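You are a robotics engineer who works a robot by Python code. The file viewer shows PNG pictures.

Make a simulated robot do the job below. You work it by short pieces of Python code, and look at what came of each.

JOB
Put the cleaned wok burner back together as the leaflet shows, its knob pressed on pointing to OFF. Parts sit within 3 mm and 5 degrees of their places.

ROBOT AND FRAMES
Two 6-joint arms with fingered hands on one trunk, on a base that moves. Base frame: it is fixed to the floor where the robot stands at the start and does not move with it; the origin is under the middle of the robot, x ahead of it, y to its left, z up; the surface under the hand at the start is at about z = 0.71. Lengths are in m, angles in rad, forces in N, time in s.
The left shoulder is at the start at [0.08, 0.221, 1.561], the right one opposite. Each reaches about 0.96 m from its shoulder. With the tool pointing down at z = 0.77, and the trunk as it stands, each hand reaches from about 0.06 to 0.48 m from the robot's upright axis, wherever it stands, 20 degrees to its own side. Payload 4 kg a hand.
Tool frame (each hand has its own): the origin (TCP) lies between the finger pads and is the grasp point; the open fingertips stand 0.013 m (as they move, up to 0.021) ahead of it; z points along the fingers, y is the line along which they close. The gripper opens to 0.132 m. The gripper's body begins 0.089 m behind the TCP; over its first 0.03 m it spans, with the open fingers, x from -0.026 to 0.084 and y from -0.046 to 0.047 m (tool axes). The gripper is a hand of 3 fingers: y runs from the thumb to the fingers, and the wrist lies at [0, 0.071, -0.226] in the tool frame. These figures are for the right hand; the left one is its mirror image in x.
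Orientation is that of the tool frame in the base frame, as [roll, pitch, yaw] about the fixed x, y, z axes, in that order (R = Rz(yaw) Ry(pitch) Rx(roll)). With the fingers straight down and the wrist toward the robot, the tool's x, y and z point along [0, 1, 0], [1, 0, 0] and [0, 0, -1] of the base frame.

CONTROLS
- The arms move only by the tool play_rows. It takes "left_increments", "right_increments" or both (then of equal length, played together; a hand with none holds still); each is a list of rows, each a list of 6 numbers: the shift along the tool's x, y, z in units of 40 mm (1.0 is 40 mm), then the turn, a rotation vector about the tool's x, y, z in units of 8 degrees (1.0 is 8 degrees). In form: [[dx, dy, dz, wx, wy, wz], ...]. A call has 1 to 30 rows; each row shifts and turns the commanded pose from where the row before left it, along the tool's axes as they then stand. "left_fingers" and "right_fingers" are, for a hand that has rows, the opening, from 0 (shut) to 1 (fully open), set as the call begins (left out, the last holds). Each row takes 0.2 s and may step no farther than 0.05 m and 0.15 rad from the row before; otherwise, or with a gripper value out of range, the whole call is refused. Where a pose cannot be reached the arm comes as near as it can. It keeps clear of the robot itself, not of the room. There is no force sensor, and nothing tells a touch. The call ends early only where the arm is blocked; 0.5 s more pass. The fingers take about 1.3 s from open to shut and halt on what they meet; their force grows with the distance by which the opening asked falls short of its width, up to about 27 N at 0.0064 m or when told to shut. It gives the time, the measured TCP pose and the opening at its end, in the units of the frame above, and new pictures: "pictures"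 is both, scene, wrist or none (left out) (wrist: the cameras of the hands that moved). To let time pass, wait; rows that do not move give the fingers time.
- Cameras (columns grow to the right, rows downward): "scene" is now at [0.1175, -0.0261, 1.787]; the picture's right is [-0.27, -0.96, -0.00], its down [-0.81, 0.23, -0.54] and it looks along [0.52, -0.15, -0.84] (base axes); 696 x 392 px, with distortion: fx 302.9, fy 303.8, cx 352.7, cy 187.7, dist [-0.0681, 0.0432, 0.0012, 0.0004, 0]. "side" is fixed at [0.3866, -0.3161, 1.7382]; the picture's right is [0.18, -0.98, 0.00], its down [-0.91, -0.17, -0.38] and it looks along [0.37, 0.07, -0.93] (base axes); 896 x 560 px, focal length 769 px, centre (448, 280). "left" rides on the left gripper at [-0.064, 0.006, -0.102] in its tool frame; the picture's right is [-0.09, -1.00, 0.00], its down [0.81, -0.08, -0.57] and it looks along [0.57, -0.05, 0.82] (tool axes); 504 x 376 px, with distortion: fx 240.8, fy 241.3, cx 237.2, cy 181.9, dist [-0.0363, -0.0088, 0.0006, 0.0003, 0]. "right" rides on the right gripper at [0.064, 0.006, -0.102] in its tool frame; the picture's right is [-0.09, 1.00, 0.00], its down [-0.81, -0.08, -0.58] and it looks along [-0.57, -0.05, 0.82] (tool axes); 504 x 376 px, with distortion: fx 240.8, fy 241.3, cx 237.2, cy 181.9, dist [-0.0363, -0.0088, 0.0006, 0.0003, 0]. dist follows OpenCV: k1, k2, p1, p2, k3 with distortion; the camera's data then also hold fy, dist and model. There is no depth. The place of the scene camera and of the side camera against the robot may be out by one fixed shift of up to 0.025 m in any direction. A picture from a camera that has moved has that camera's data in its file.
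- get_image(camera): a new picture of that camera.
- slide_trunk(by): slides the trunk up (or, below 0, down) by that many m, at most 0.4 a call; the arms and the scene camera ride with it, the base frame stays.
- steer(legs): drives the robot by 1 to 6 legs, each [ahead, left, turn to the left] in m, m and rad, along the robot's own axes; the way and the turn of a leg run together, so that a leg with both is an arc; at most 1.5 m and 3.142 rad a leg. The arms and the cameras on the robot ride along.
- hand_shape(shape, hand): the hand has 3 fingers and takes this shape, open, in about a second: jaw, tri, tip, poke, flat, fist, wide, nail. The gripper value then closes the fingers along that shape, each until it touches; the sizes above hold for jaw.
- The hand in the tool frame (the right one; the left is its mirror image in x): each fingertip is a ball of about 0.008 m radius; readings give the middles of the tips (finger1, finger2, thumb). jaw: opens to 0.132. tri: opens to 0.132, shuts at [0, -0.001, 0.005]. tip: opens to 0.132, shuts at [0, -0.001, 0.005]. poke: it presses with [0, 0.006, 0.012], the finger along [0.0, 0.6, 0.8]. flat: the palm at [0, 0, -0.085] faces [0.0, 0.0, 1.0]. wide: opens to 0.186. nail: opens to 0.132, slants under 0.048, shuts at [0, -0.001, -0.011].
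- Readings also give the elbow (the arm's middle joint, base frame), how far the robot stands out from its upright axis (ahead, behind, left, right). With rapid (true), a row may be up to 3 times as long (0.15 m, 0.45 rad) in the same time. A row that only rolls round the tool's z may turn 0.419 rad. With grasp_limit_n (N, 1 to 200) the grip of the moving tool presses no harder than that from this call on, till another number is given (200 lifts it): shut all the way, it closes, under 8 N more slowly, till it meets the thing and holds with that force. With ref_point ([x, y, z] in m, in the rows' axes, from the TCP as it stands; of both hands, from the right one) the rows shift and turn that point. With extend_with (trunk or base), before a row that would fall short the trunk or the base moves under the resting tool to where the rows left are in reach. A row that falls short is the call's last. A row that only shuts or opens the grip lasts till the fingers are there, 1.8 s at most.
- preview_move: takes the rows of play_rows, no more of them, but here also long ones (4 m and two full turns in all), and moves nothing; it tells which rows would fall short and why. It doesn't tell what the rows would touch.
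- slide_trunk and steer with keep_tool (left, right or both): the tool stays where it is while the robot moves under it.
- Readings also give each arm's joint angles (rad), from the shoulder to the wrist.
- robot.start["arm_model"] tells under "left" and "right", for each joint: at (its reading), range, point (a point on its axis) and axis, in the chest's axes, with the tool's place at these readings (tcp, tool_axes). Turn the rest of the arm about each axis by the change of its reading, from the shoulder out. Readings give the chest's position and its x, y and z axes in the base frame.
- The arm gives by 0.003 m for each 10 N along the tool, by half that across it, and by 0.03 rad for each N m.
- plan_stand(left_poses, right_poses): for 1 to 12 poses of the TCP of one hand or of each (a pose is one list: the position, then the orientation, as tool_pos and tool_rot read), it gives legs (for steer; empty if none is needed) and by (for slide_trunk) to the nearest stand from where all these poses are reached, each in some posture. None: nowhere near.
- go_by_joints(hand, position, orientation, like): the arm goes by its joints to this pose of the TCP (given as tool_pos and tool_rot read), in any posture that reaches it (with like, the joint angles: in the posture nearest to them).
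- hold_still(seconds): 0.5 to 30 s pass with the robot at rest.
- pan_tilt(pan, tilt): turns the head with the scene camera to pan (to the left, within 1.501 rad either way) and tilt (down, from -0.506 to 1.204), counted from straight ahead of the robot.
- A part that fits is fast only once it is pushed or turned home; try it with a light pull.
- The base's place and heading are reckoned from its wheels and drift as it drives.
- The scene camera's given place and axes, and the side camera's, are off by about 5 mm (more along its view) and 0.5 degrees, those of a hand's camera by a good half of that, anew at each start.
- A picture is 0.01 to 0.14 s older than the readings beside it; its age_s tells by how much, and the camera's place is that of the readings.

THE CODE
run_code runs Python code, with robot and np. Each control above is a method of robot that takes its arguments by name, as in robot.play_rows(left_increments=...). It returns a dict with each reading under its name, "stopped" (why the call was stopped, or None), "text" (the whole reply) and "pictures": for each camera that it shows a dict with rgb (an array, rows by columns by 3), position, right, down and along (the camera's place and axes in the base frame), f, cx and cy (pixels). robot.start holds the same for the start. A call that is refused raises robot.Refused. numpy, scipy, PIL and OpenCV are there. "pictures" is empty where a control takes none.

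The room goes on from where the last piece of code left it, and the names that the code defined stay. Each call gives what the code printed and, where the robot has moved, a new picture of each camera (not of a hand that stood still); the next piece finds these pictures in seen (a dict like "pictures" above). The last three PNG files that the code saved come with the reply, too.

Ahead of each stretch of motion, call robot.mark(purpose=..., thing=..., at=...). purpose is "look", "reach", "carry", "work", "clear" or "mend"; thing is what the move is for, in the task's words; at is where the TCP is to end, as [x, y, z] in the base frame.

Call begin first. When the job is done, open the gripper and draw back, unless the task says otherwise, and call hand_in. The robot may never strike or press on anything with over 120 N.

Request:
begin()

```text
The code runs in /workdir/runs/start0.
time: 0.0
left_tool_pos: [0.5659, -0.0447, 0.986]
left_tool_rot: [-3.138, -0.003, 1.571]
left_grip_width: 0.1316
left_shape: jaw
left_fingertips: [[-0.0128, 0.0738, 0.0043], [0.0124, 0.0739, 0.0058], [0.0005, -0.075, 0.0039]]
left_joint angles: [-0.443, 0.745, 0.0, 0.648, 0.311, -2.021, 0.489]
left_elbow: [0.3323, 0.1016, 1.3137]
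right_tool_pos: [0.4641, -0.5274, 0.9389]
right_tool_rot: [-3.141, 0.0, 1.569]
right_grip_width: 0.1318
right_shape: jaw
right_fingertips: [[0.0125, 0.0742, 0.0049], [-0.0123, 0.0727, 0.0051], [0.0002, -0.0747, 0.0039]]
right_joint angles: [0.593, 0.496, 0.0, 0.944, -0.408, -2.011, -0.66]
right_elbow: [0.2584, -0.3384, 1.2496]
trunk travel left (down, up): [-0.814, 0.026]
robot x, y, heading: [0.0009, -0.0022, 0.001]
stands out: [0.702, 0.29, 0.314, 0.583]
chest position: [0.0051, -0.0014, 1.5616]
chest axes: [[1.0, 0.0, -0.0031], [0.0, 1.0, 0.0016], [0.0031, -0.0016, 1.0]]
head pan, tilt: [-0.278, 0.998]
at 0 s; pictures: scene, right, left, side
```

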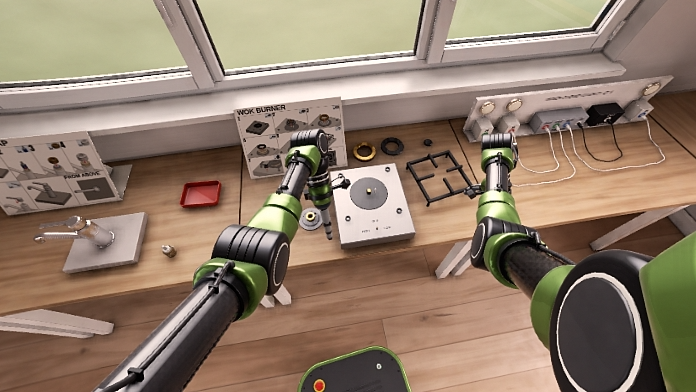

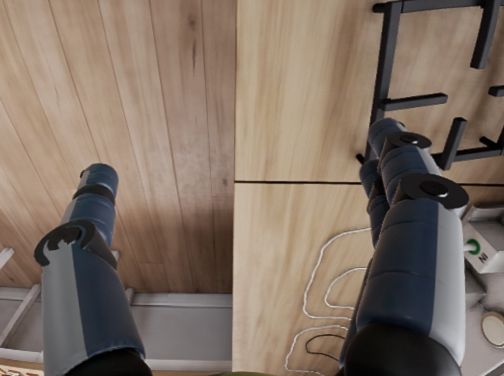

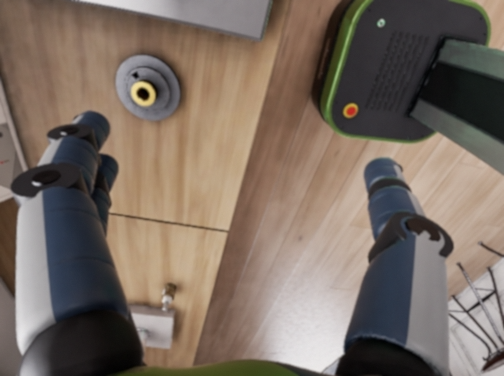

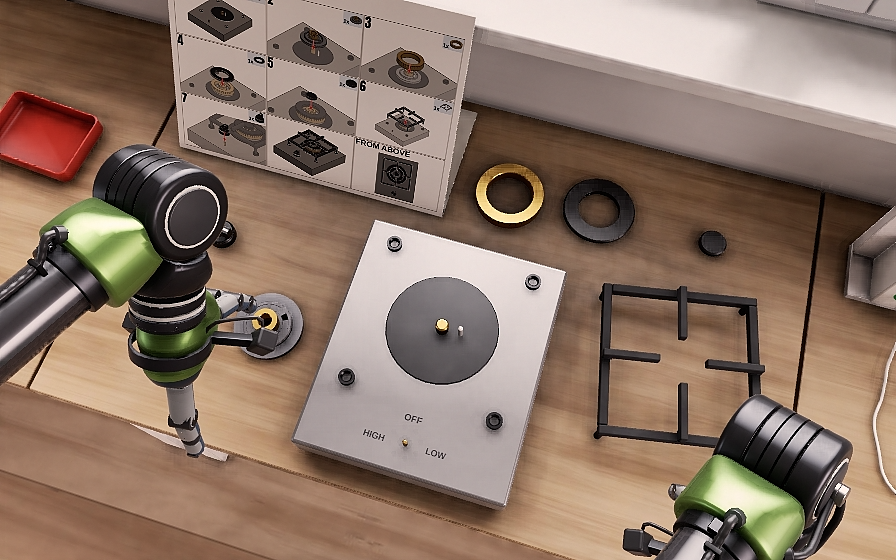

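```python
from PIL import Image
import cv2
print(robot.start.keys())
for k,v in robot.start['pictures'].items():
    print(k,{a:(b if a!='rgb' else b.shape) for a,b in v.items()})
print(robot.start['arm_model'])
def crop(p,box,s,name):
    im=Image.fromarray(p['rgb'] if isinstance(p,dict) else p).crop(box)
    im=im.resize((int(im.width*s),int(im.height*s)),Image.LANCZOS); im.save(name)
S=robot.start['pictures']
crop(S['side'],(160,0,490,230),4,'a.png')
crop(S['side'],(200,140,790,520),2.4,'b.png')
crop(S['scene'],(220,80,500,260),5,'c.png')
```

```text
dict_keys(['stopped', 'text', 'time', 'left_tool_pos', 'left_tool_rot', 'left_grip_width', 'left_shape', 'left_fingertips', 'left_joint angles', 'left_elbow', 'right_tool_pos', 'right_tool_rot', 'right_grip_width', 'right_shape', 'right_fingertips', 'right_joint angles', 'right_elbow', 'trunk travel left (down, up)', 'robot x, y, heading', 'stands out', 'chest position', 'chest axes', 'head pan, tilt', 'pictures', 'arm_model'])
scene {'position': array([ 0.1175, -0.0261,  1.787 ]), 'right': array([-2.732e-01, -9.620e-01, -7.000e-04]), 'down': array([-0.8101,  0.2304, -0.5391]), 'along': array([ 0.5188, -0.1468, -0.8422]), 'f': 302.9, 'cx': 352.7, 'cy': 187.7, 'fy': 303.8, 'dist': array([-0.0681,  0.0432,  0.0012,  0.0004,  0.    ]), 'model': 'radial', 'age_s': 0.045, 'rgb': (392, 696, 3)}
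right {'position': array([ 0.4712, -0.464 ,  1.041 ]), 'right': array([ 9.958e-01, -9.190e-02, -7.000e-04]), 'down': array([-0.0749, -0.8156,  0.5738]), 'along': array([-0.0534, -0.5713, -0.819 ]), 'f': 240.8, 'cx': 237.2, 'cy': 181.9, 'fy': 241.3, 'dist': array([-0.0363, -0.0088,  0.0006,  0.0003,  0.    ]), 'model': 'radial', 'age_s': 0.042, 'rgb': (376, 504, 3)}
left {'position': array([ 0.5722, -0.1077,  1.0869]), 'right': array([-0.9956, -0.0928,  0.0012]), 'down': array([-0.0753,  0.815 ,  0.5744]), 'along': array([-0.0543,  0.5718, -0.8185]), 'f': 240.8, 'cx': 237.2, 'cy': 181.9, 'fy': 241.3, 'dist': array([-0.0363, -0.0088,  0.0006,  0.0003,  0.    ]), 'model': 'radial', 'age_s': 0.042, 'rgb': (376, 504, 3)}
side {'position': array([ 0.3866, -0.3161,  1.7382]), 'right': array([ 0.1797, -0.9837,  0.    ]), 'down': array([-0.9108, -0.1663, -0.3778]), 'along': array([ 0.3716,  0.0679, -0.9259]), 'f': 769.3, 'cx': 448.0, 'cy': 280.0, 'age_s': 0.04, 'rgb': (560, 896, 3)}
{'left': {'at': [-0.44366, 0.7456, 0.0, 0.64804, 0.31137, -2.02057, 0.48869], 'range': [[-1.8675, 1.8675], [-1.15192, 2.16421], [0.0, 0.0], [0.03491, 2.56563], [-2.86234, 2.86234], [-2.00713, 2.00713], [-3.00197, 3.00197]], 'point': [[0.0749, 0.2234, 0.1036], [0.0752, 0.2233, 0.0], [0.1444, 0.1904, -0.0824], [0.3309, 0.1017, -0.2488], [0.4224, 0.0582, -0.3051], [0.6292, -0.0401, -0.3453], [0.5845, -0.0402, -0.3991]], 'axis': [[-0.0031, 0.0016, 1.0], [-0.4292, -0.9032, 0.0001], [0.0, 0.0, 0.0], [-0.4292, -0.9032, 0.0001], [-0.8896, 0.4228, 0.1729], [-0.3607, -0.8825, 0.3019], [0.639, 0.0019, 0.7692]], 'slides': [False, False, False, False, False, False, False], 'tcp': [0.5596, -0.0406, -0.5712], 'tool_axes': [[-0.0005, 1.0, -0.0021], [1.0, 0.0005, 0.0049], [0.0049, -0.0021, -1.0]]}, 'right': {'at': [0.59359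, 0.49585, 0.0, 0.9437, -0.40823, -2.01132, -0.65991], 'range': [[-1.8675, 1.8675], [-1.15192, 2.16421], [0.0, 0.0], [0.03491, 2.56563], [-2.86234, 2.86234], [-2.00713, 2.00713], [-3.00197, 3.00197]], 'point': [[0.0749, -0.2182, 0.1043], [0.0752, -0.2184, 0.0007], [0.1199, -0.2485, -0.0981], [0.2517, -0.3373, -0.3104], [0.3377, -0.3953, -0.3619], [0.5289, -0.5244, -0.3916], [0.4842, -0.5245, -0.4454]], 'axis': [[0.0031, -0.0016, -1.0], [-0.5594, -0.8289, -0.0004], [0.0, 0.0, 0.0], [-0.5594, -0.8289, -0.0004], [0.8222, -0.5548, -0.1275], [-0.4716, -0.7892, 0.3933], [-0.6389, -0.0016, -0.7692]], 'slides': [False, False, False, False, False, False, False], 'tcp': [0.4593, -0.5248, -0.6176], 'tool_axes': [[0.0001, 1.0, -0.0021], [1.0, 0.0, 0.005], [0.005, -0.0021, -1.0]]}}
at 0 s; pictures: a.png, b.png, c.png
```

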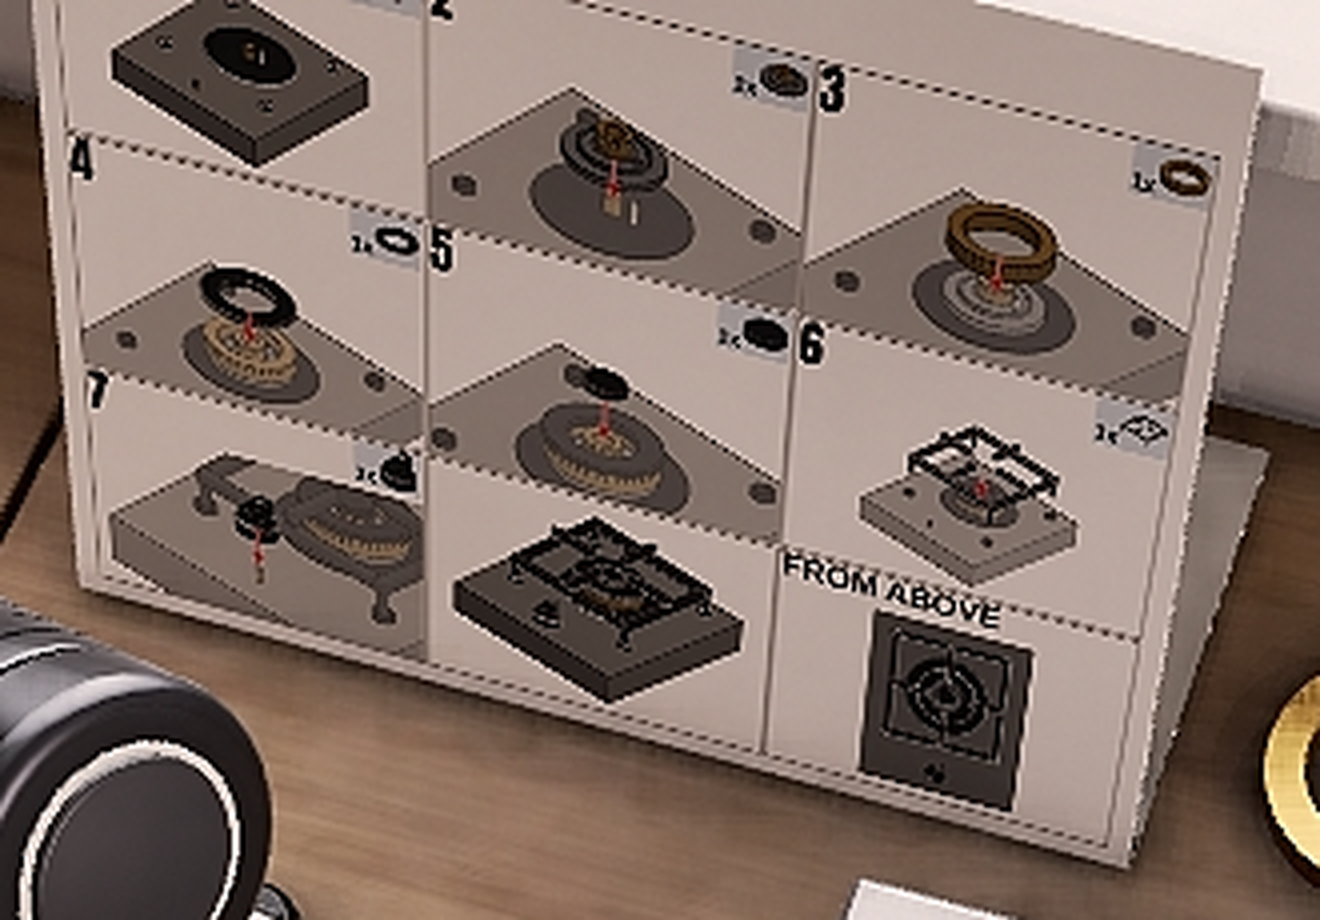

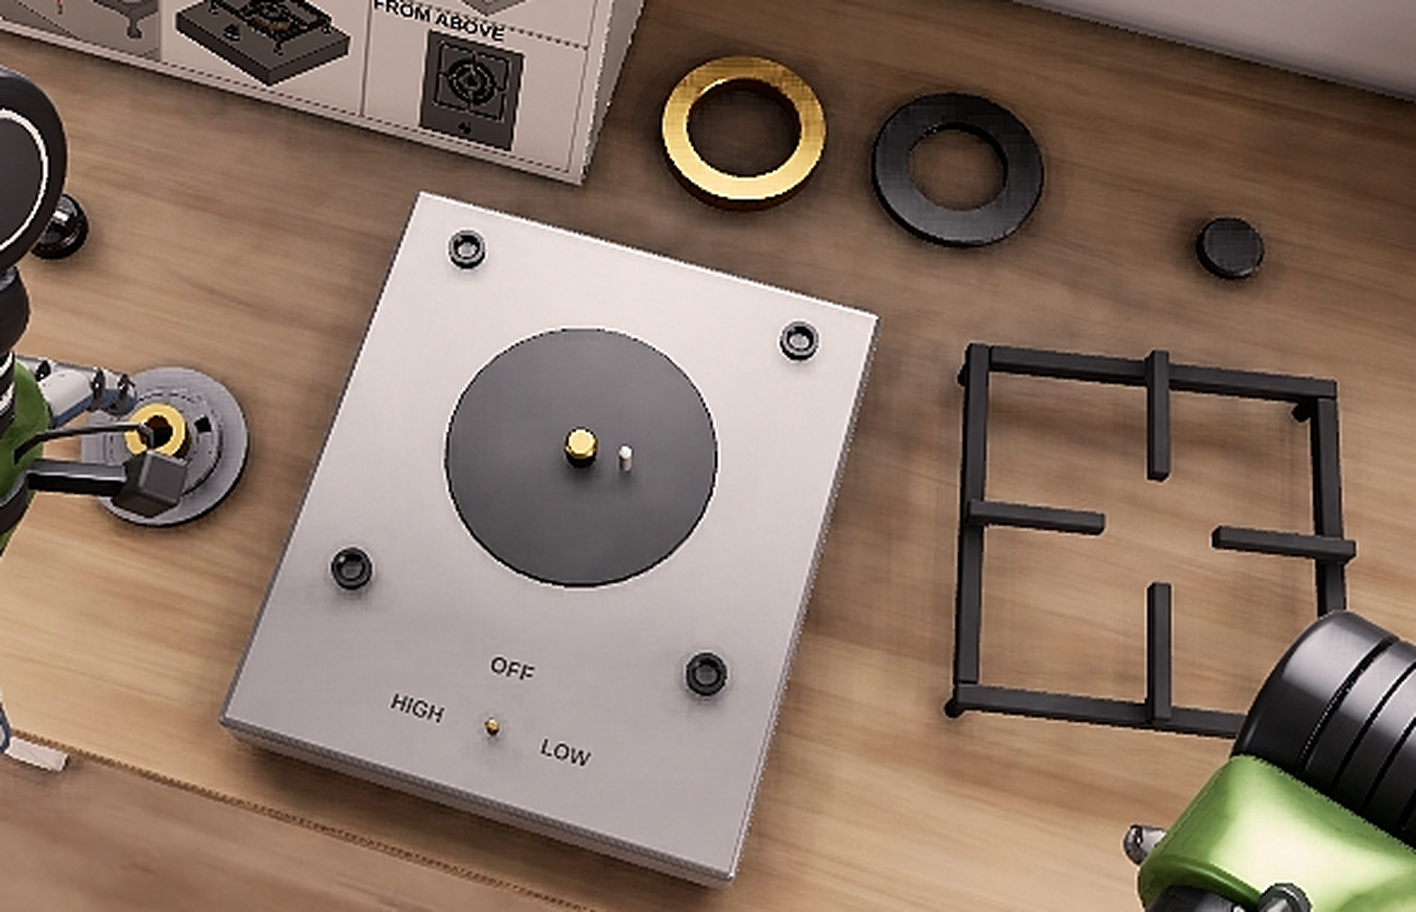

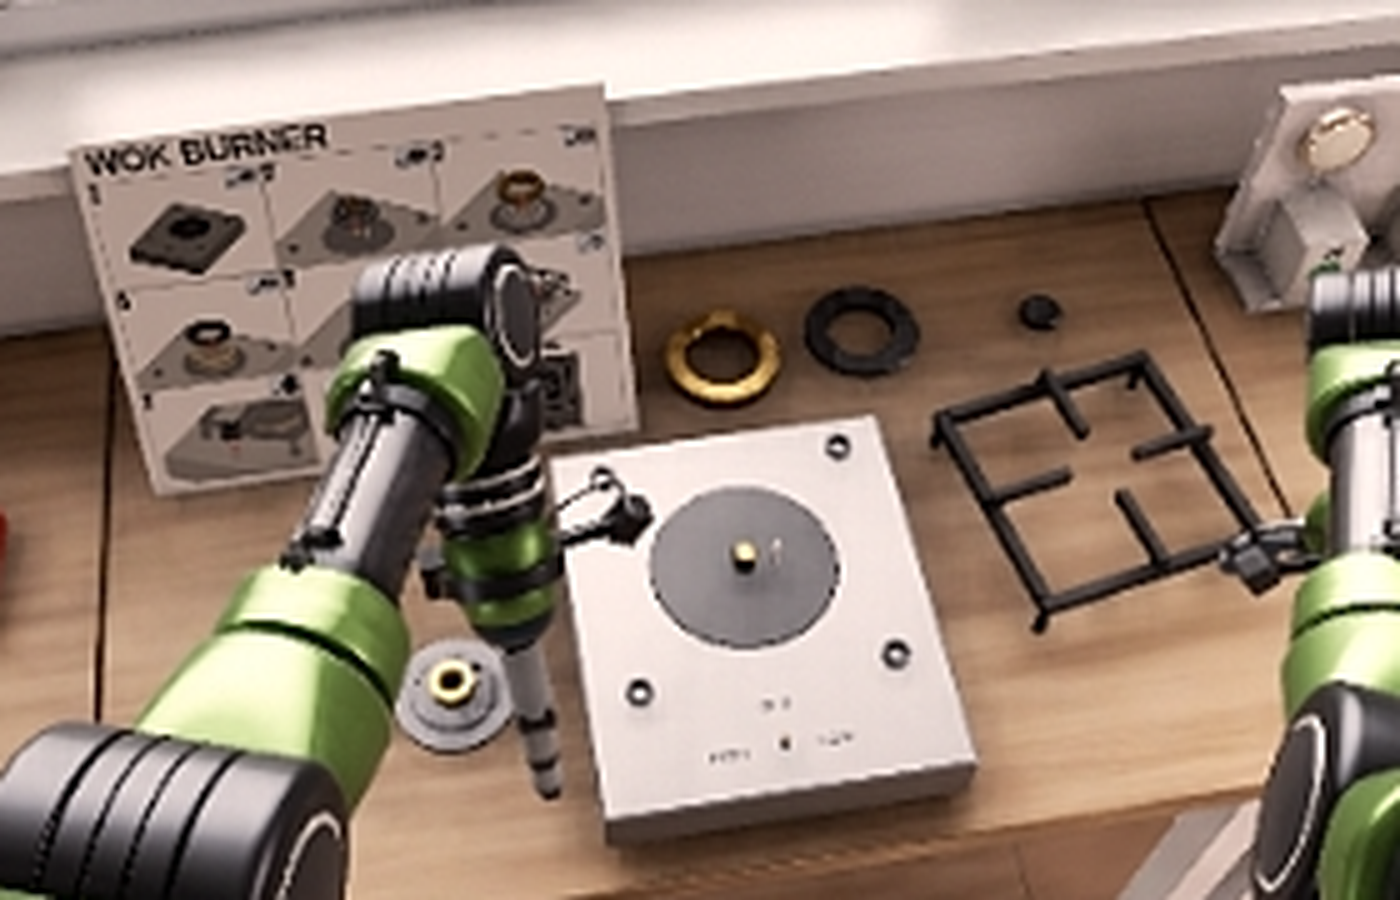

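```python
from scipy.spatial.transform import Rotation as Rot
np.set_printoptions(precision=4,suppress=True,linewidth=150)
def Kd(p):
    K=np.array([[p['f'],0,p['cx']],[0,p.get('fy',p['f']),p['cy']],[0,0,1.]])
    return K,np.array(p.get('dist',np.zeros(5)),float)
def Rc(p):
    M=np.array([p['right'],p['down'],p['along']],float).T
    u,s,vt=np.linalg.svd(M); return u@vt
def ray(p,uv):
    K,d=Kd(p)
    n=cv2.undistortPoints(np.array(uv,float).reshape(-1,1,2),K,d).reshape(-1,2)
    v=np.c_[n,np.ones(len(n))]@Rc(p).T
    return v/np.linalg.norm(v,axis=1,keepdims=True)
def onz(p,uv,z):
    v=ray(p,uv); o=np.array(p['position'])
    r=o+v*((z-o[2])/v[:,2:3]); return r[0] if np.ndim(uv)==1 else r
def proj(p,X):
    K,d=Kd(p); X=np.array(X,float); c=(X.reshape(-1,3)-p['position'])@Rc(p)
    uv,_=cv2.projectPoints(c,np.zeros(3),np.zeros(3),K,d)
    uv=uv.reshape(-1,2); return uv[0] if X.ndim==1 else uv
def tri(obs):
    A=np.zeros((3,3));b=np.zeros(3)
    for p,uv in obs:
        v=ray(p,uv)[0];M=np.eye(3)-np.outer(v,v);A+=M;b+=M@p['position']
    X=np.linalg.solve(A,b)
    return X,[np.round(proj(p,X)-uv,1) for p,uv in obs]
def zoom(p,box,s,name,pts=None,grid=10,gam=1.0,curves=None):
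    from PIL import ImageDraw
    a=p['rgb'] if isinstance(p,dict) else p
    if gam!=1: a=(255*(a/255.)**gam).astype(np.uint8)
    im=Image.fromarray(a).crop(box); im=im.resize((int(im.width*s),int(im.height*s)),Image.BICUBIC)
    d=ImageDraw.Draw(im)
    T=lambda u,v:((u-box[0]+.5)*s,(v-box[1]+.5)*s)
    if grid:
        for u in range(-(-box[0]//grid)*grid,box[2],grid):
            x=T(u,0)[0]; d.line([x,0,x,8],fill=(0,255,255)); d.text((x+2,8),str(u),fill=(0,255,255))
        for v in range(-(-box[1]//grid)*grid,box[3],grid):
            y=T(0,v)[1]; d.line([0,y,8,y],fill=(0,255,255)); d.text((10,y-5),str(v),fill=(0,255,255))
    if pts is not None:
        for u,v in pts:
            x,y=T(u,v); d.ellipse([x-2,y-2,x+2,y+2],fill=(255,0,0))
    if curves:
        cols=[(255,0,0),(0,255,0),(0,128,255),(255,0,255),(255,255,0),(0,255,255)]
        for i,c in enumerate(curves): d.line([T(*q) for q in c],fill=cols[i%6],width=1)
    if name: im.save(name)
    return im
zoom(S['side'],(205,200,325,380),7,'a.png',gam=.7)
zoom(S['left'],(100,40,200,140),10,'b.png',gam=.8)
zoom(S['side'],(465,150,740,270),5,'c.png',gam=.6)
```

```text
at 0 s; pictures: a.png, b.png, c.png
```

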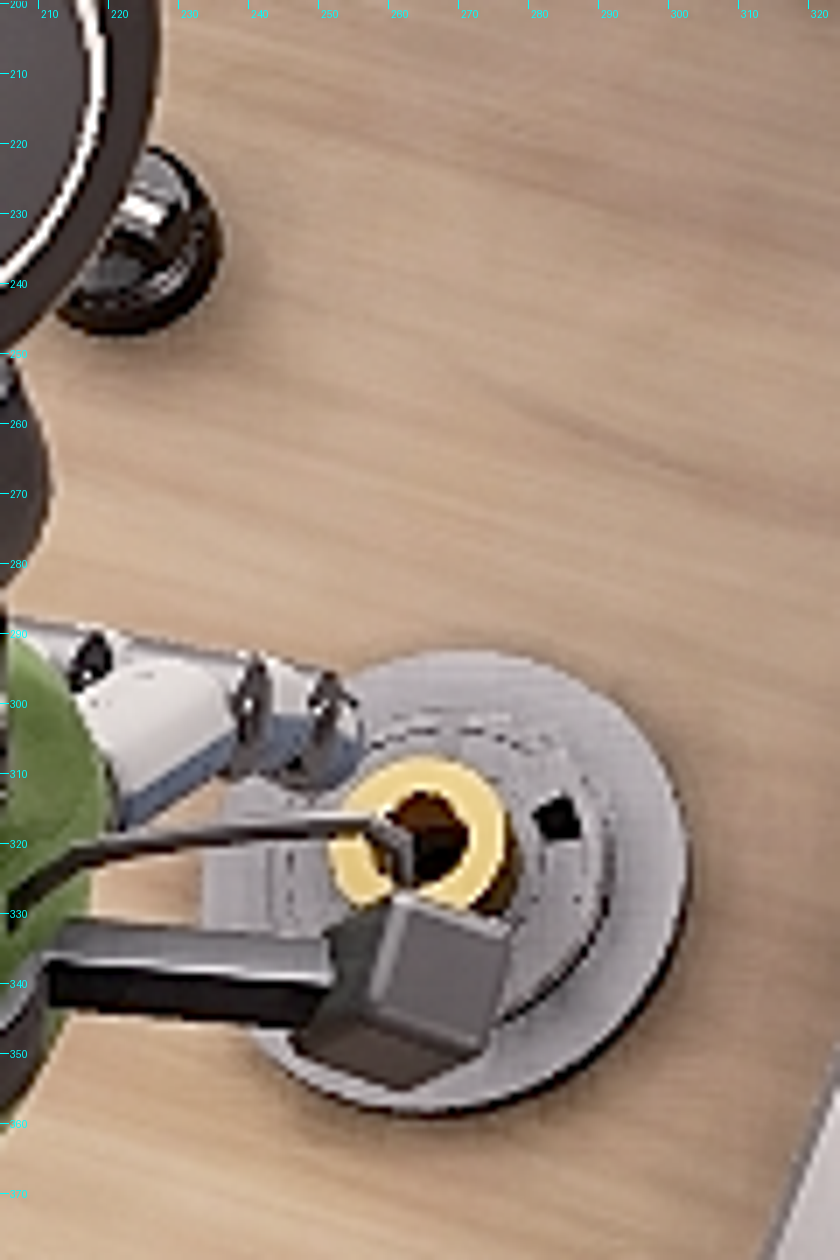

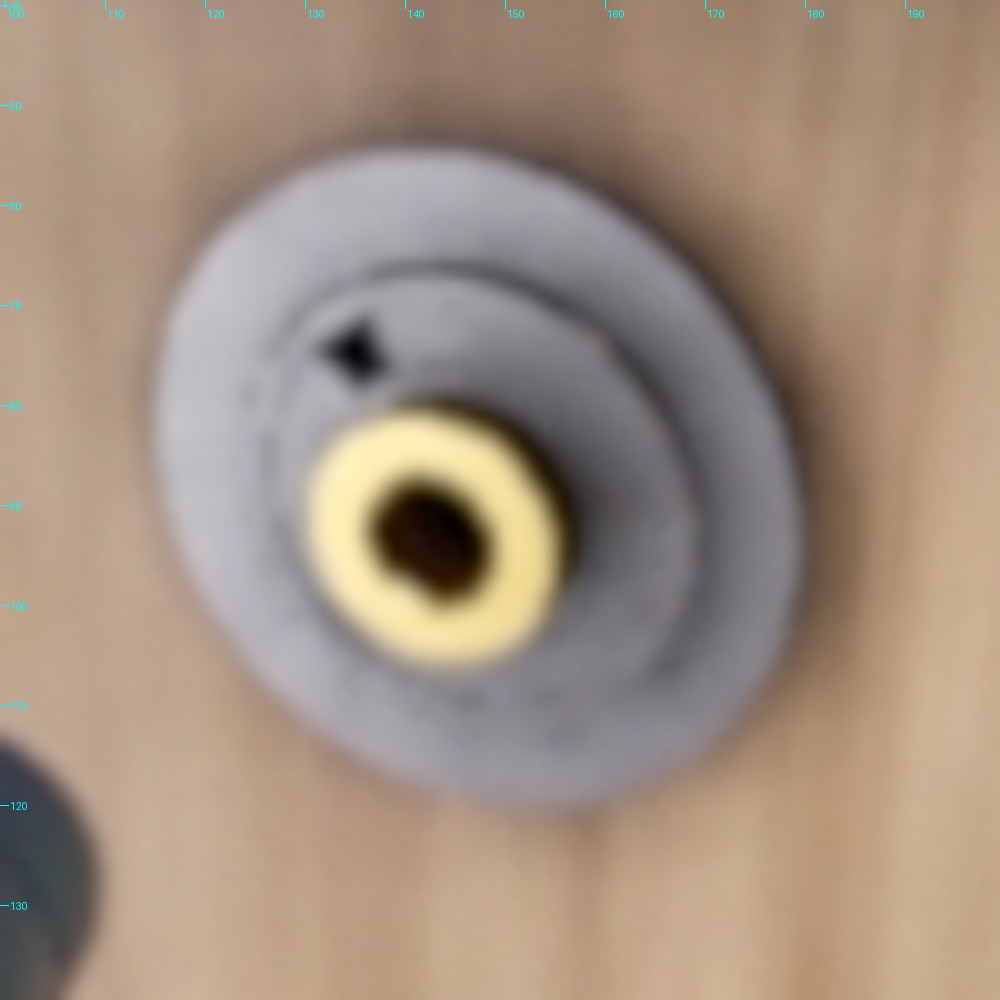

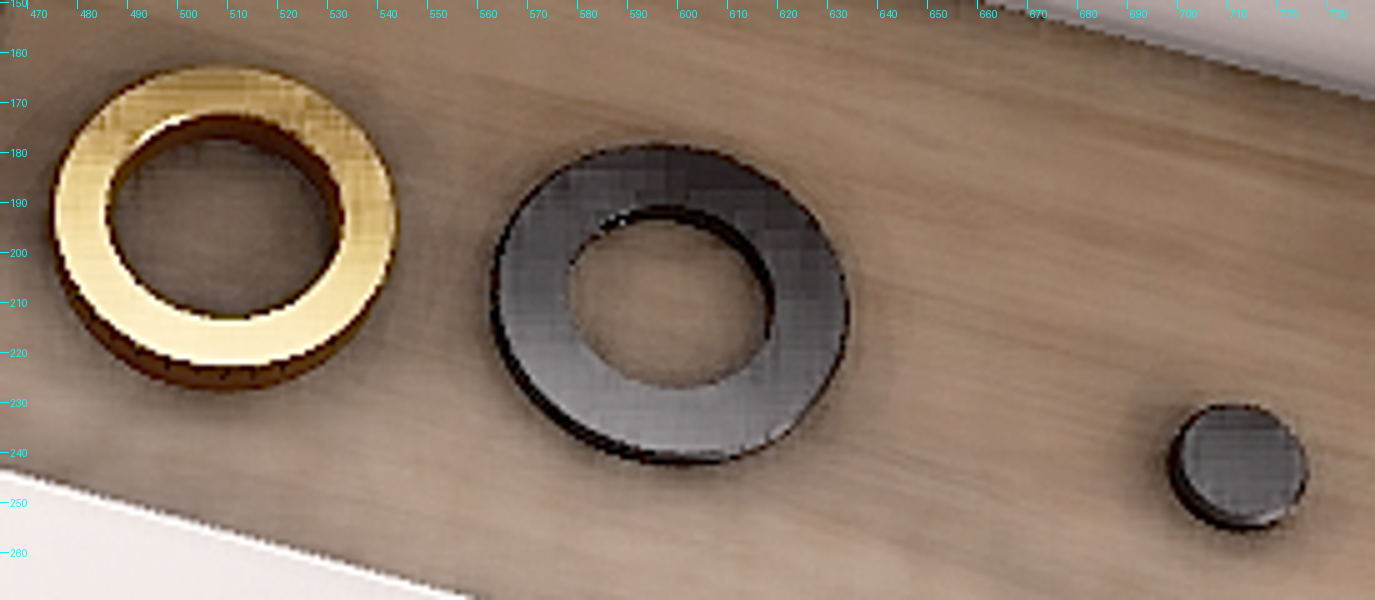

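```python
zoom(S['side'],(280,210,580,520),4,'a.png',grid=20)
zoom(S['side'],(580,270,790,460),6,'b.png',gam=.6)
zoom(S['scene'],(290,130,490,255),7,'c.png',gam=.8)
```

```text
at 0 s; pictures: a.png, b.png, c.png
```

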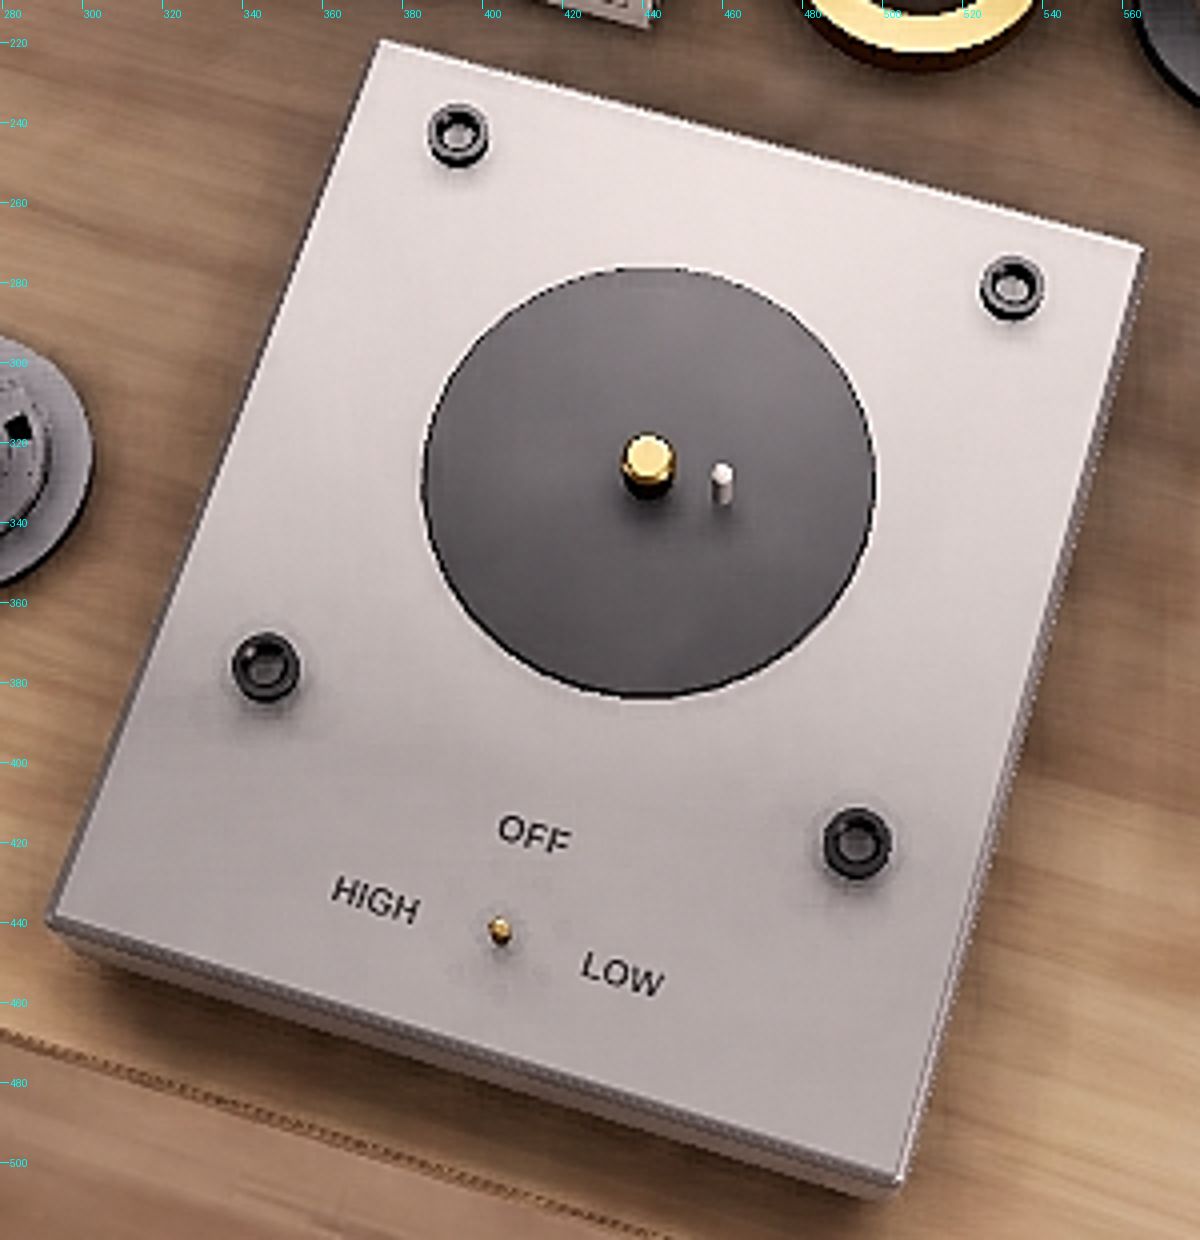

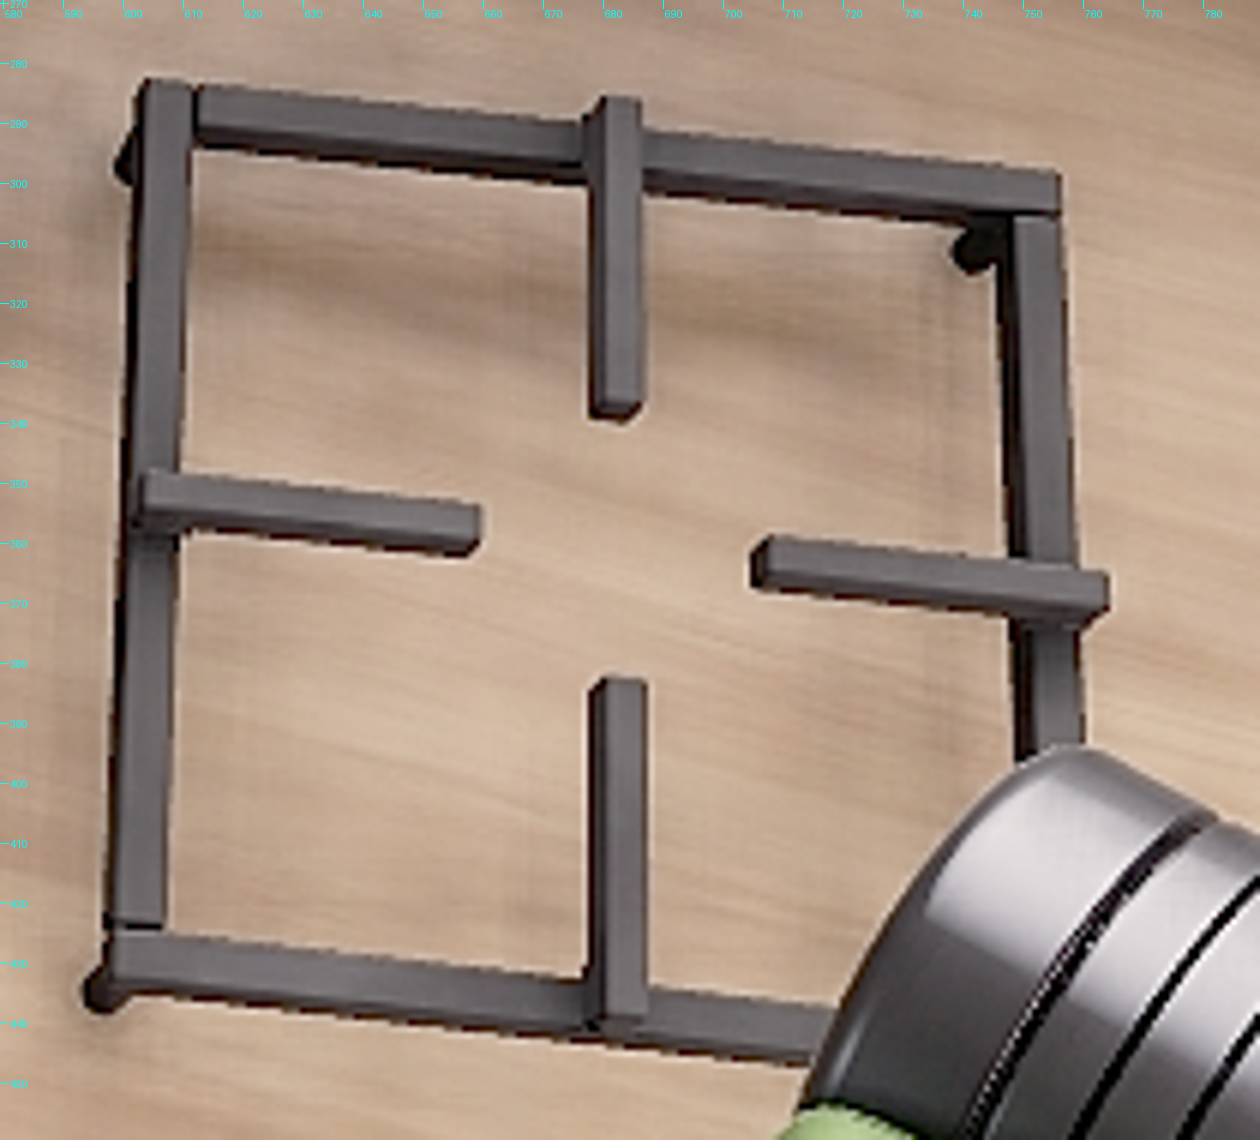

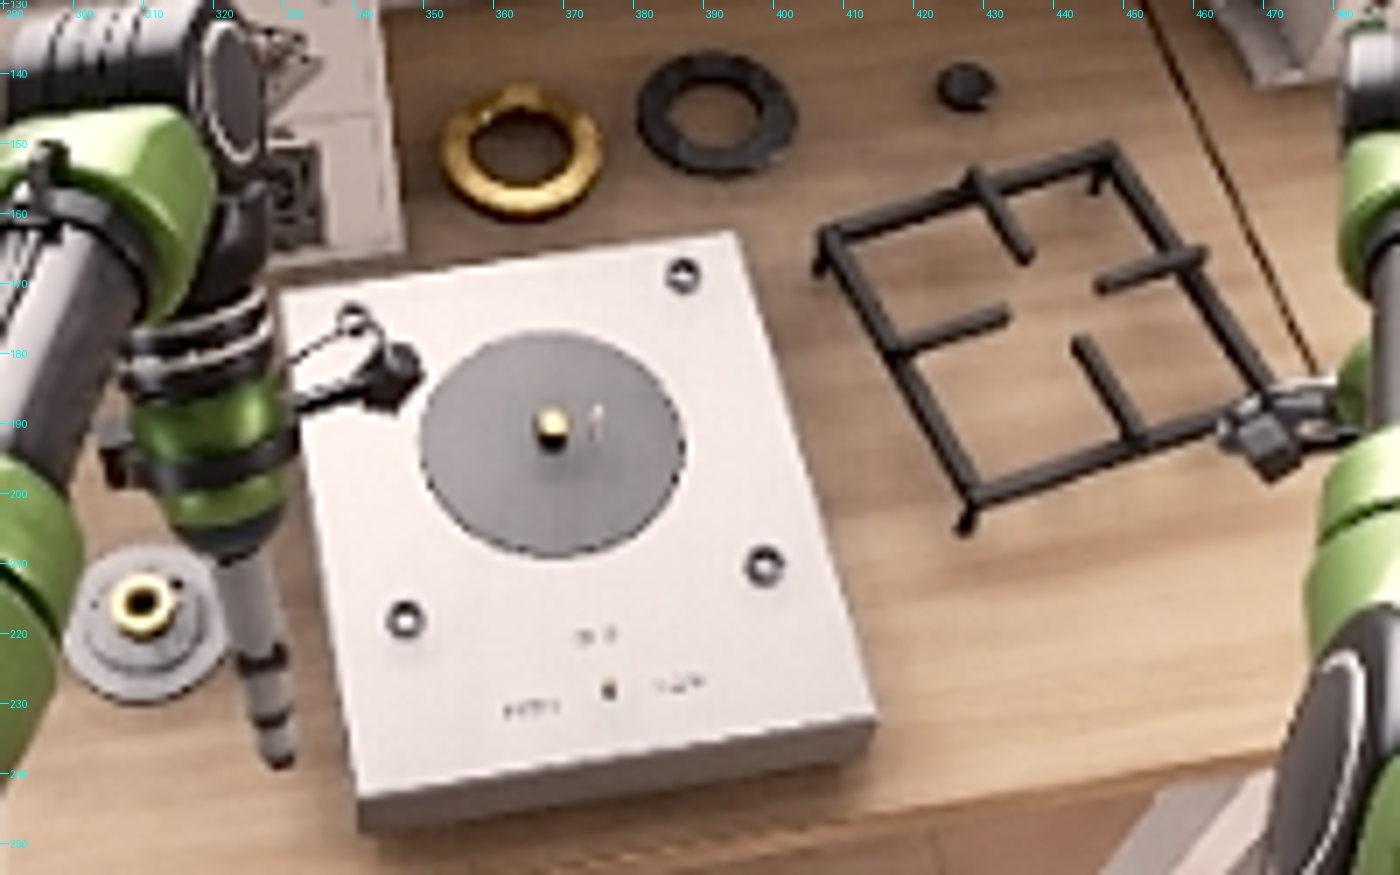

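```python
zoom(S['right'],(330,0,504,200),6,'a.png',gam=.7)
zoom(S['side'],(260,5,470,115),7,'b.png',gam=.7,grid=0)
zoom(S['side'],(170,50,430,215),6,'c.png',gam=.6,grid=0)
```

```text
at 0 s; pictures: a.png, b.png, c.png
```

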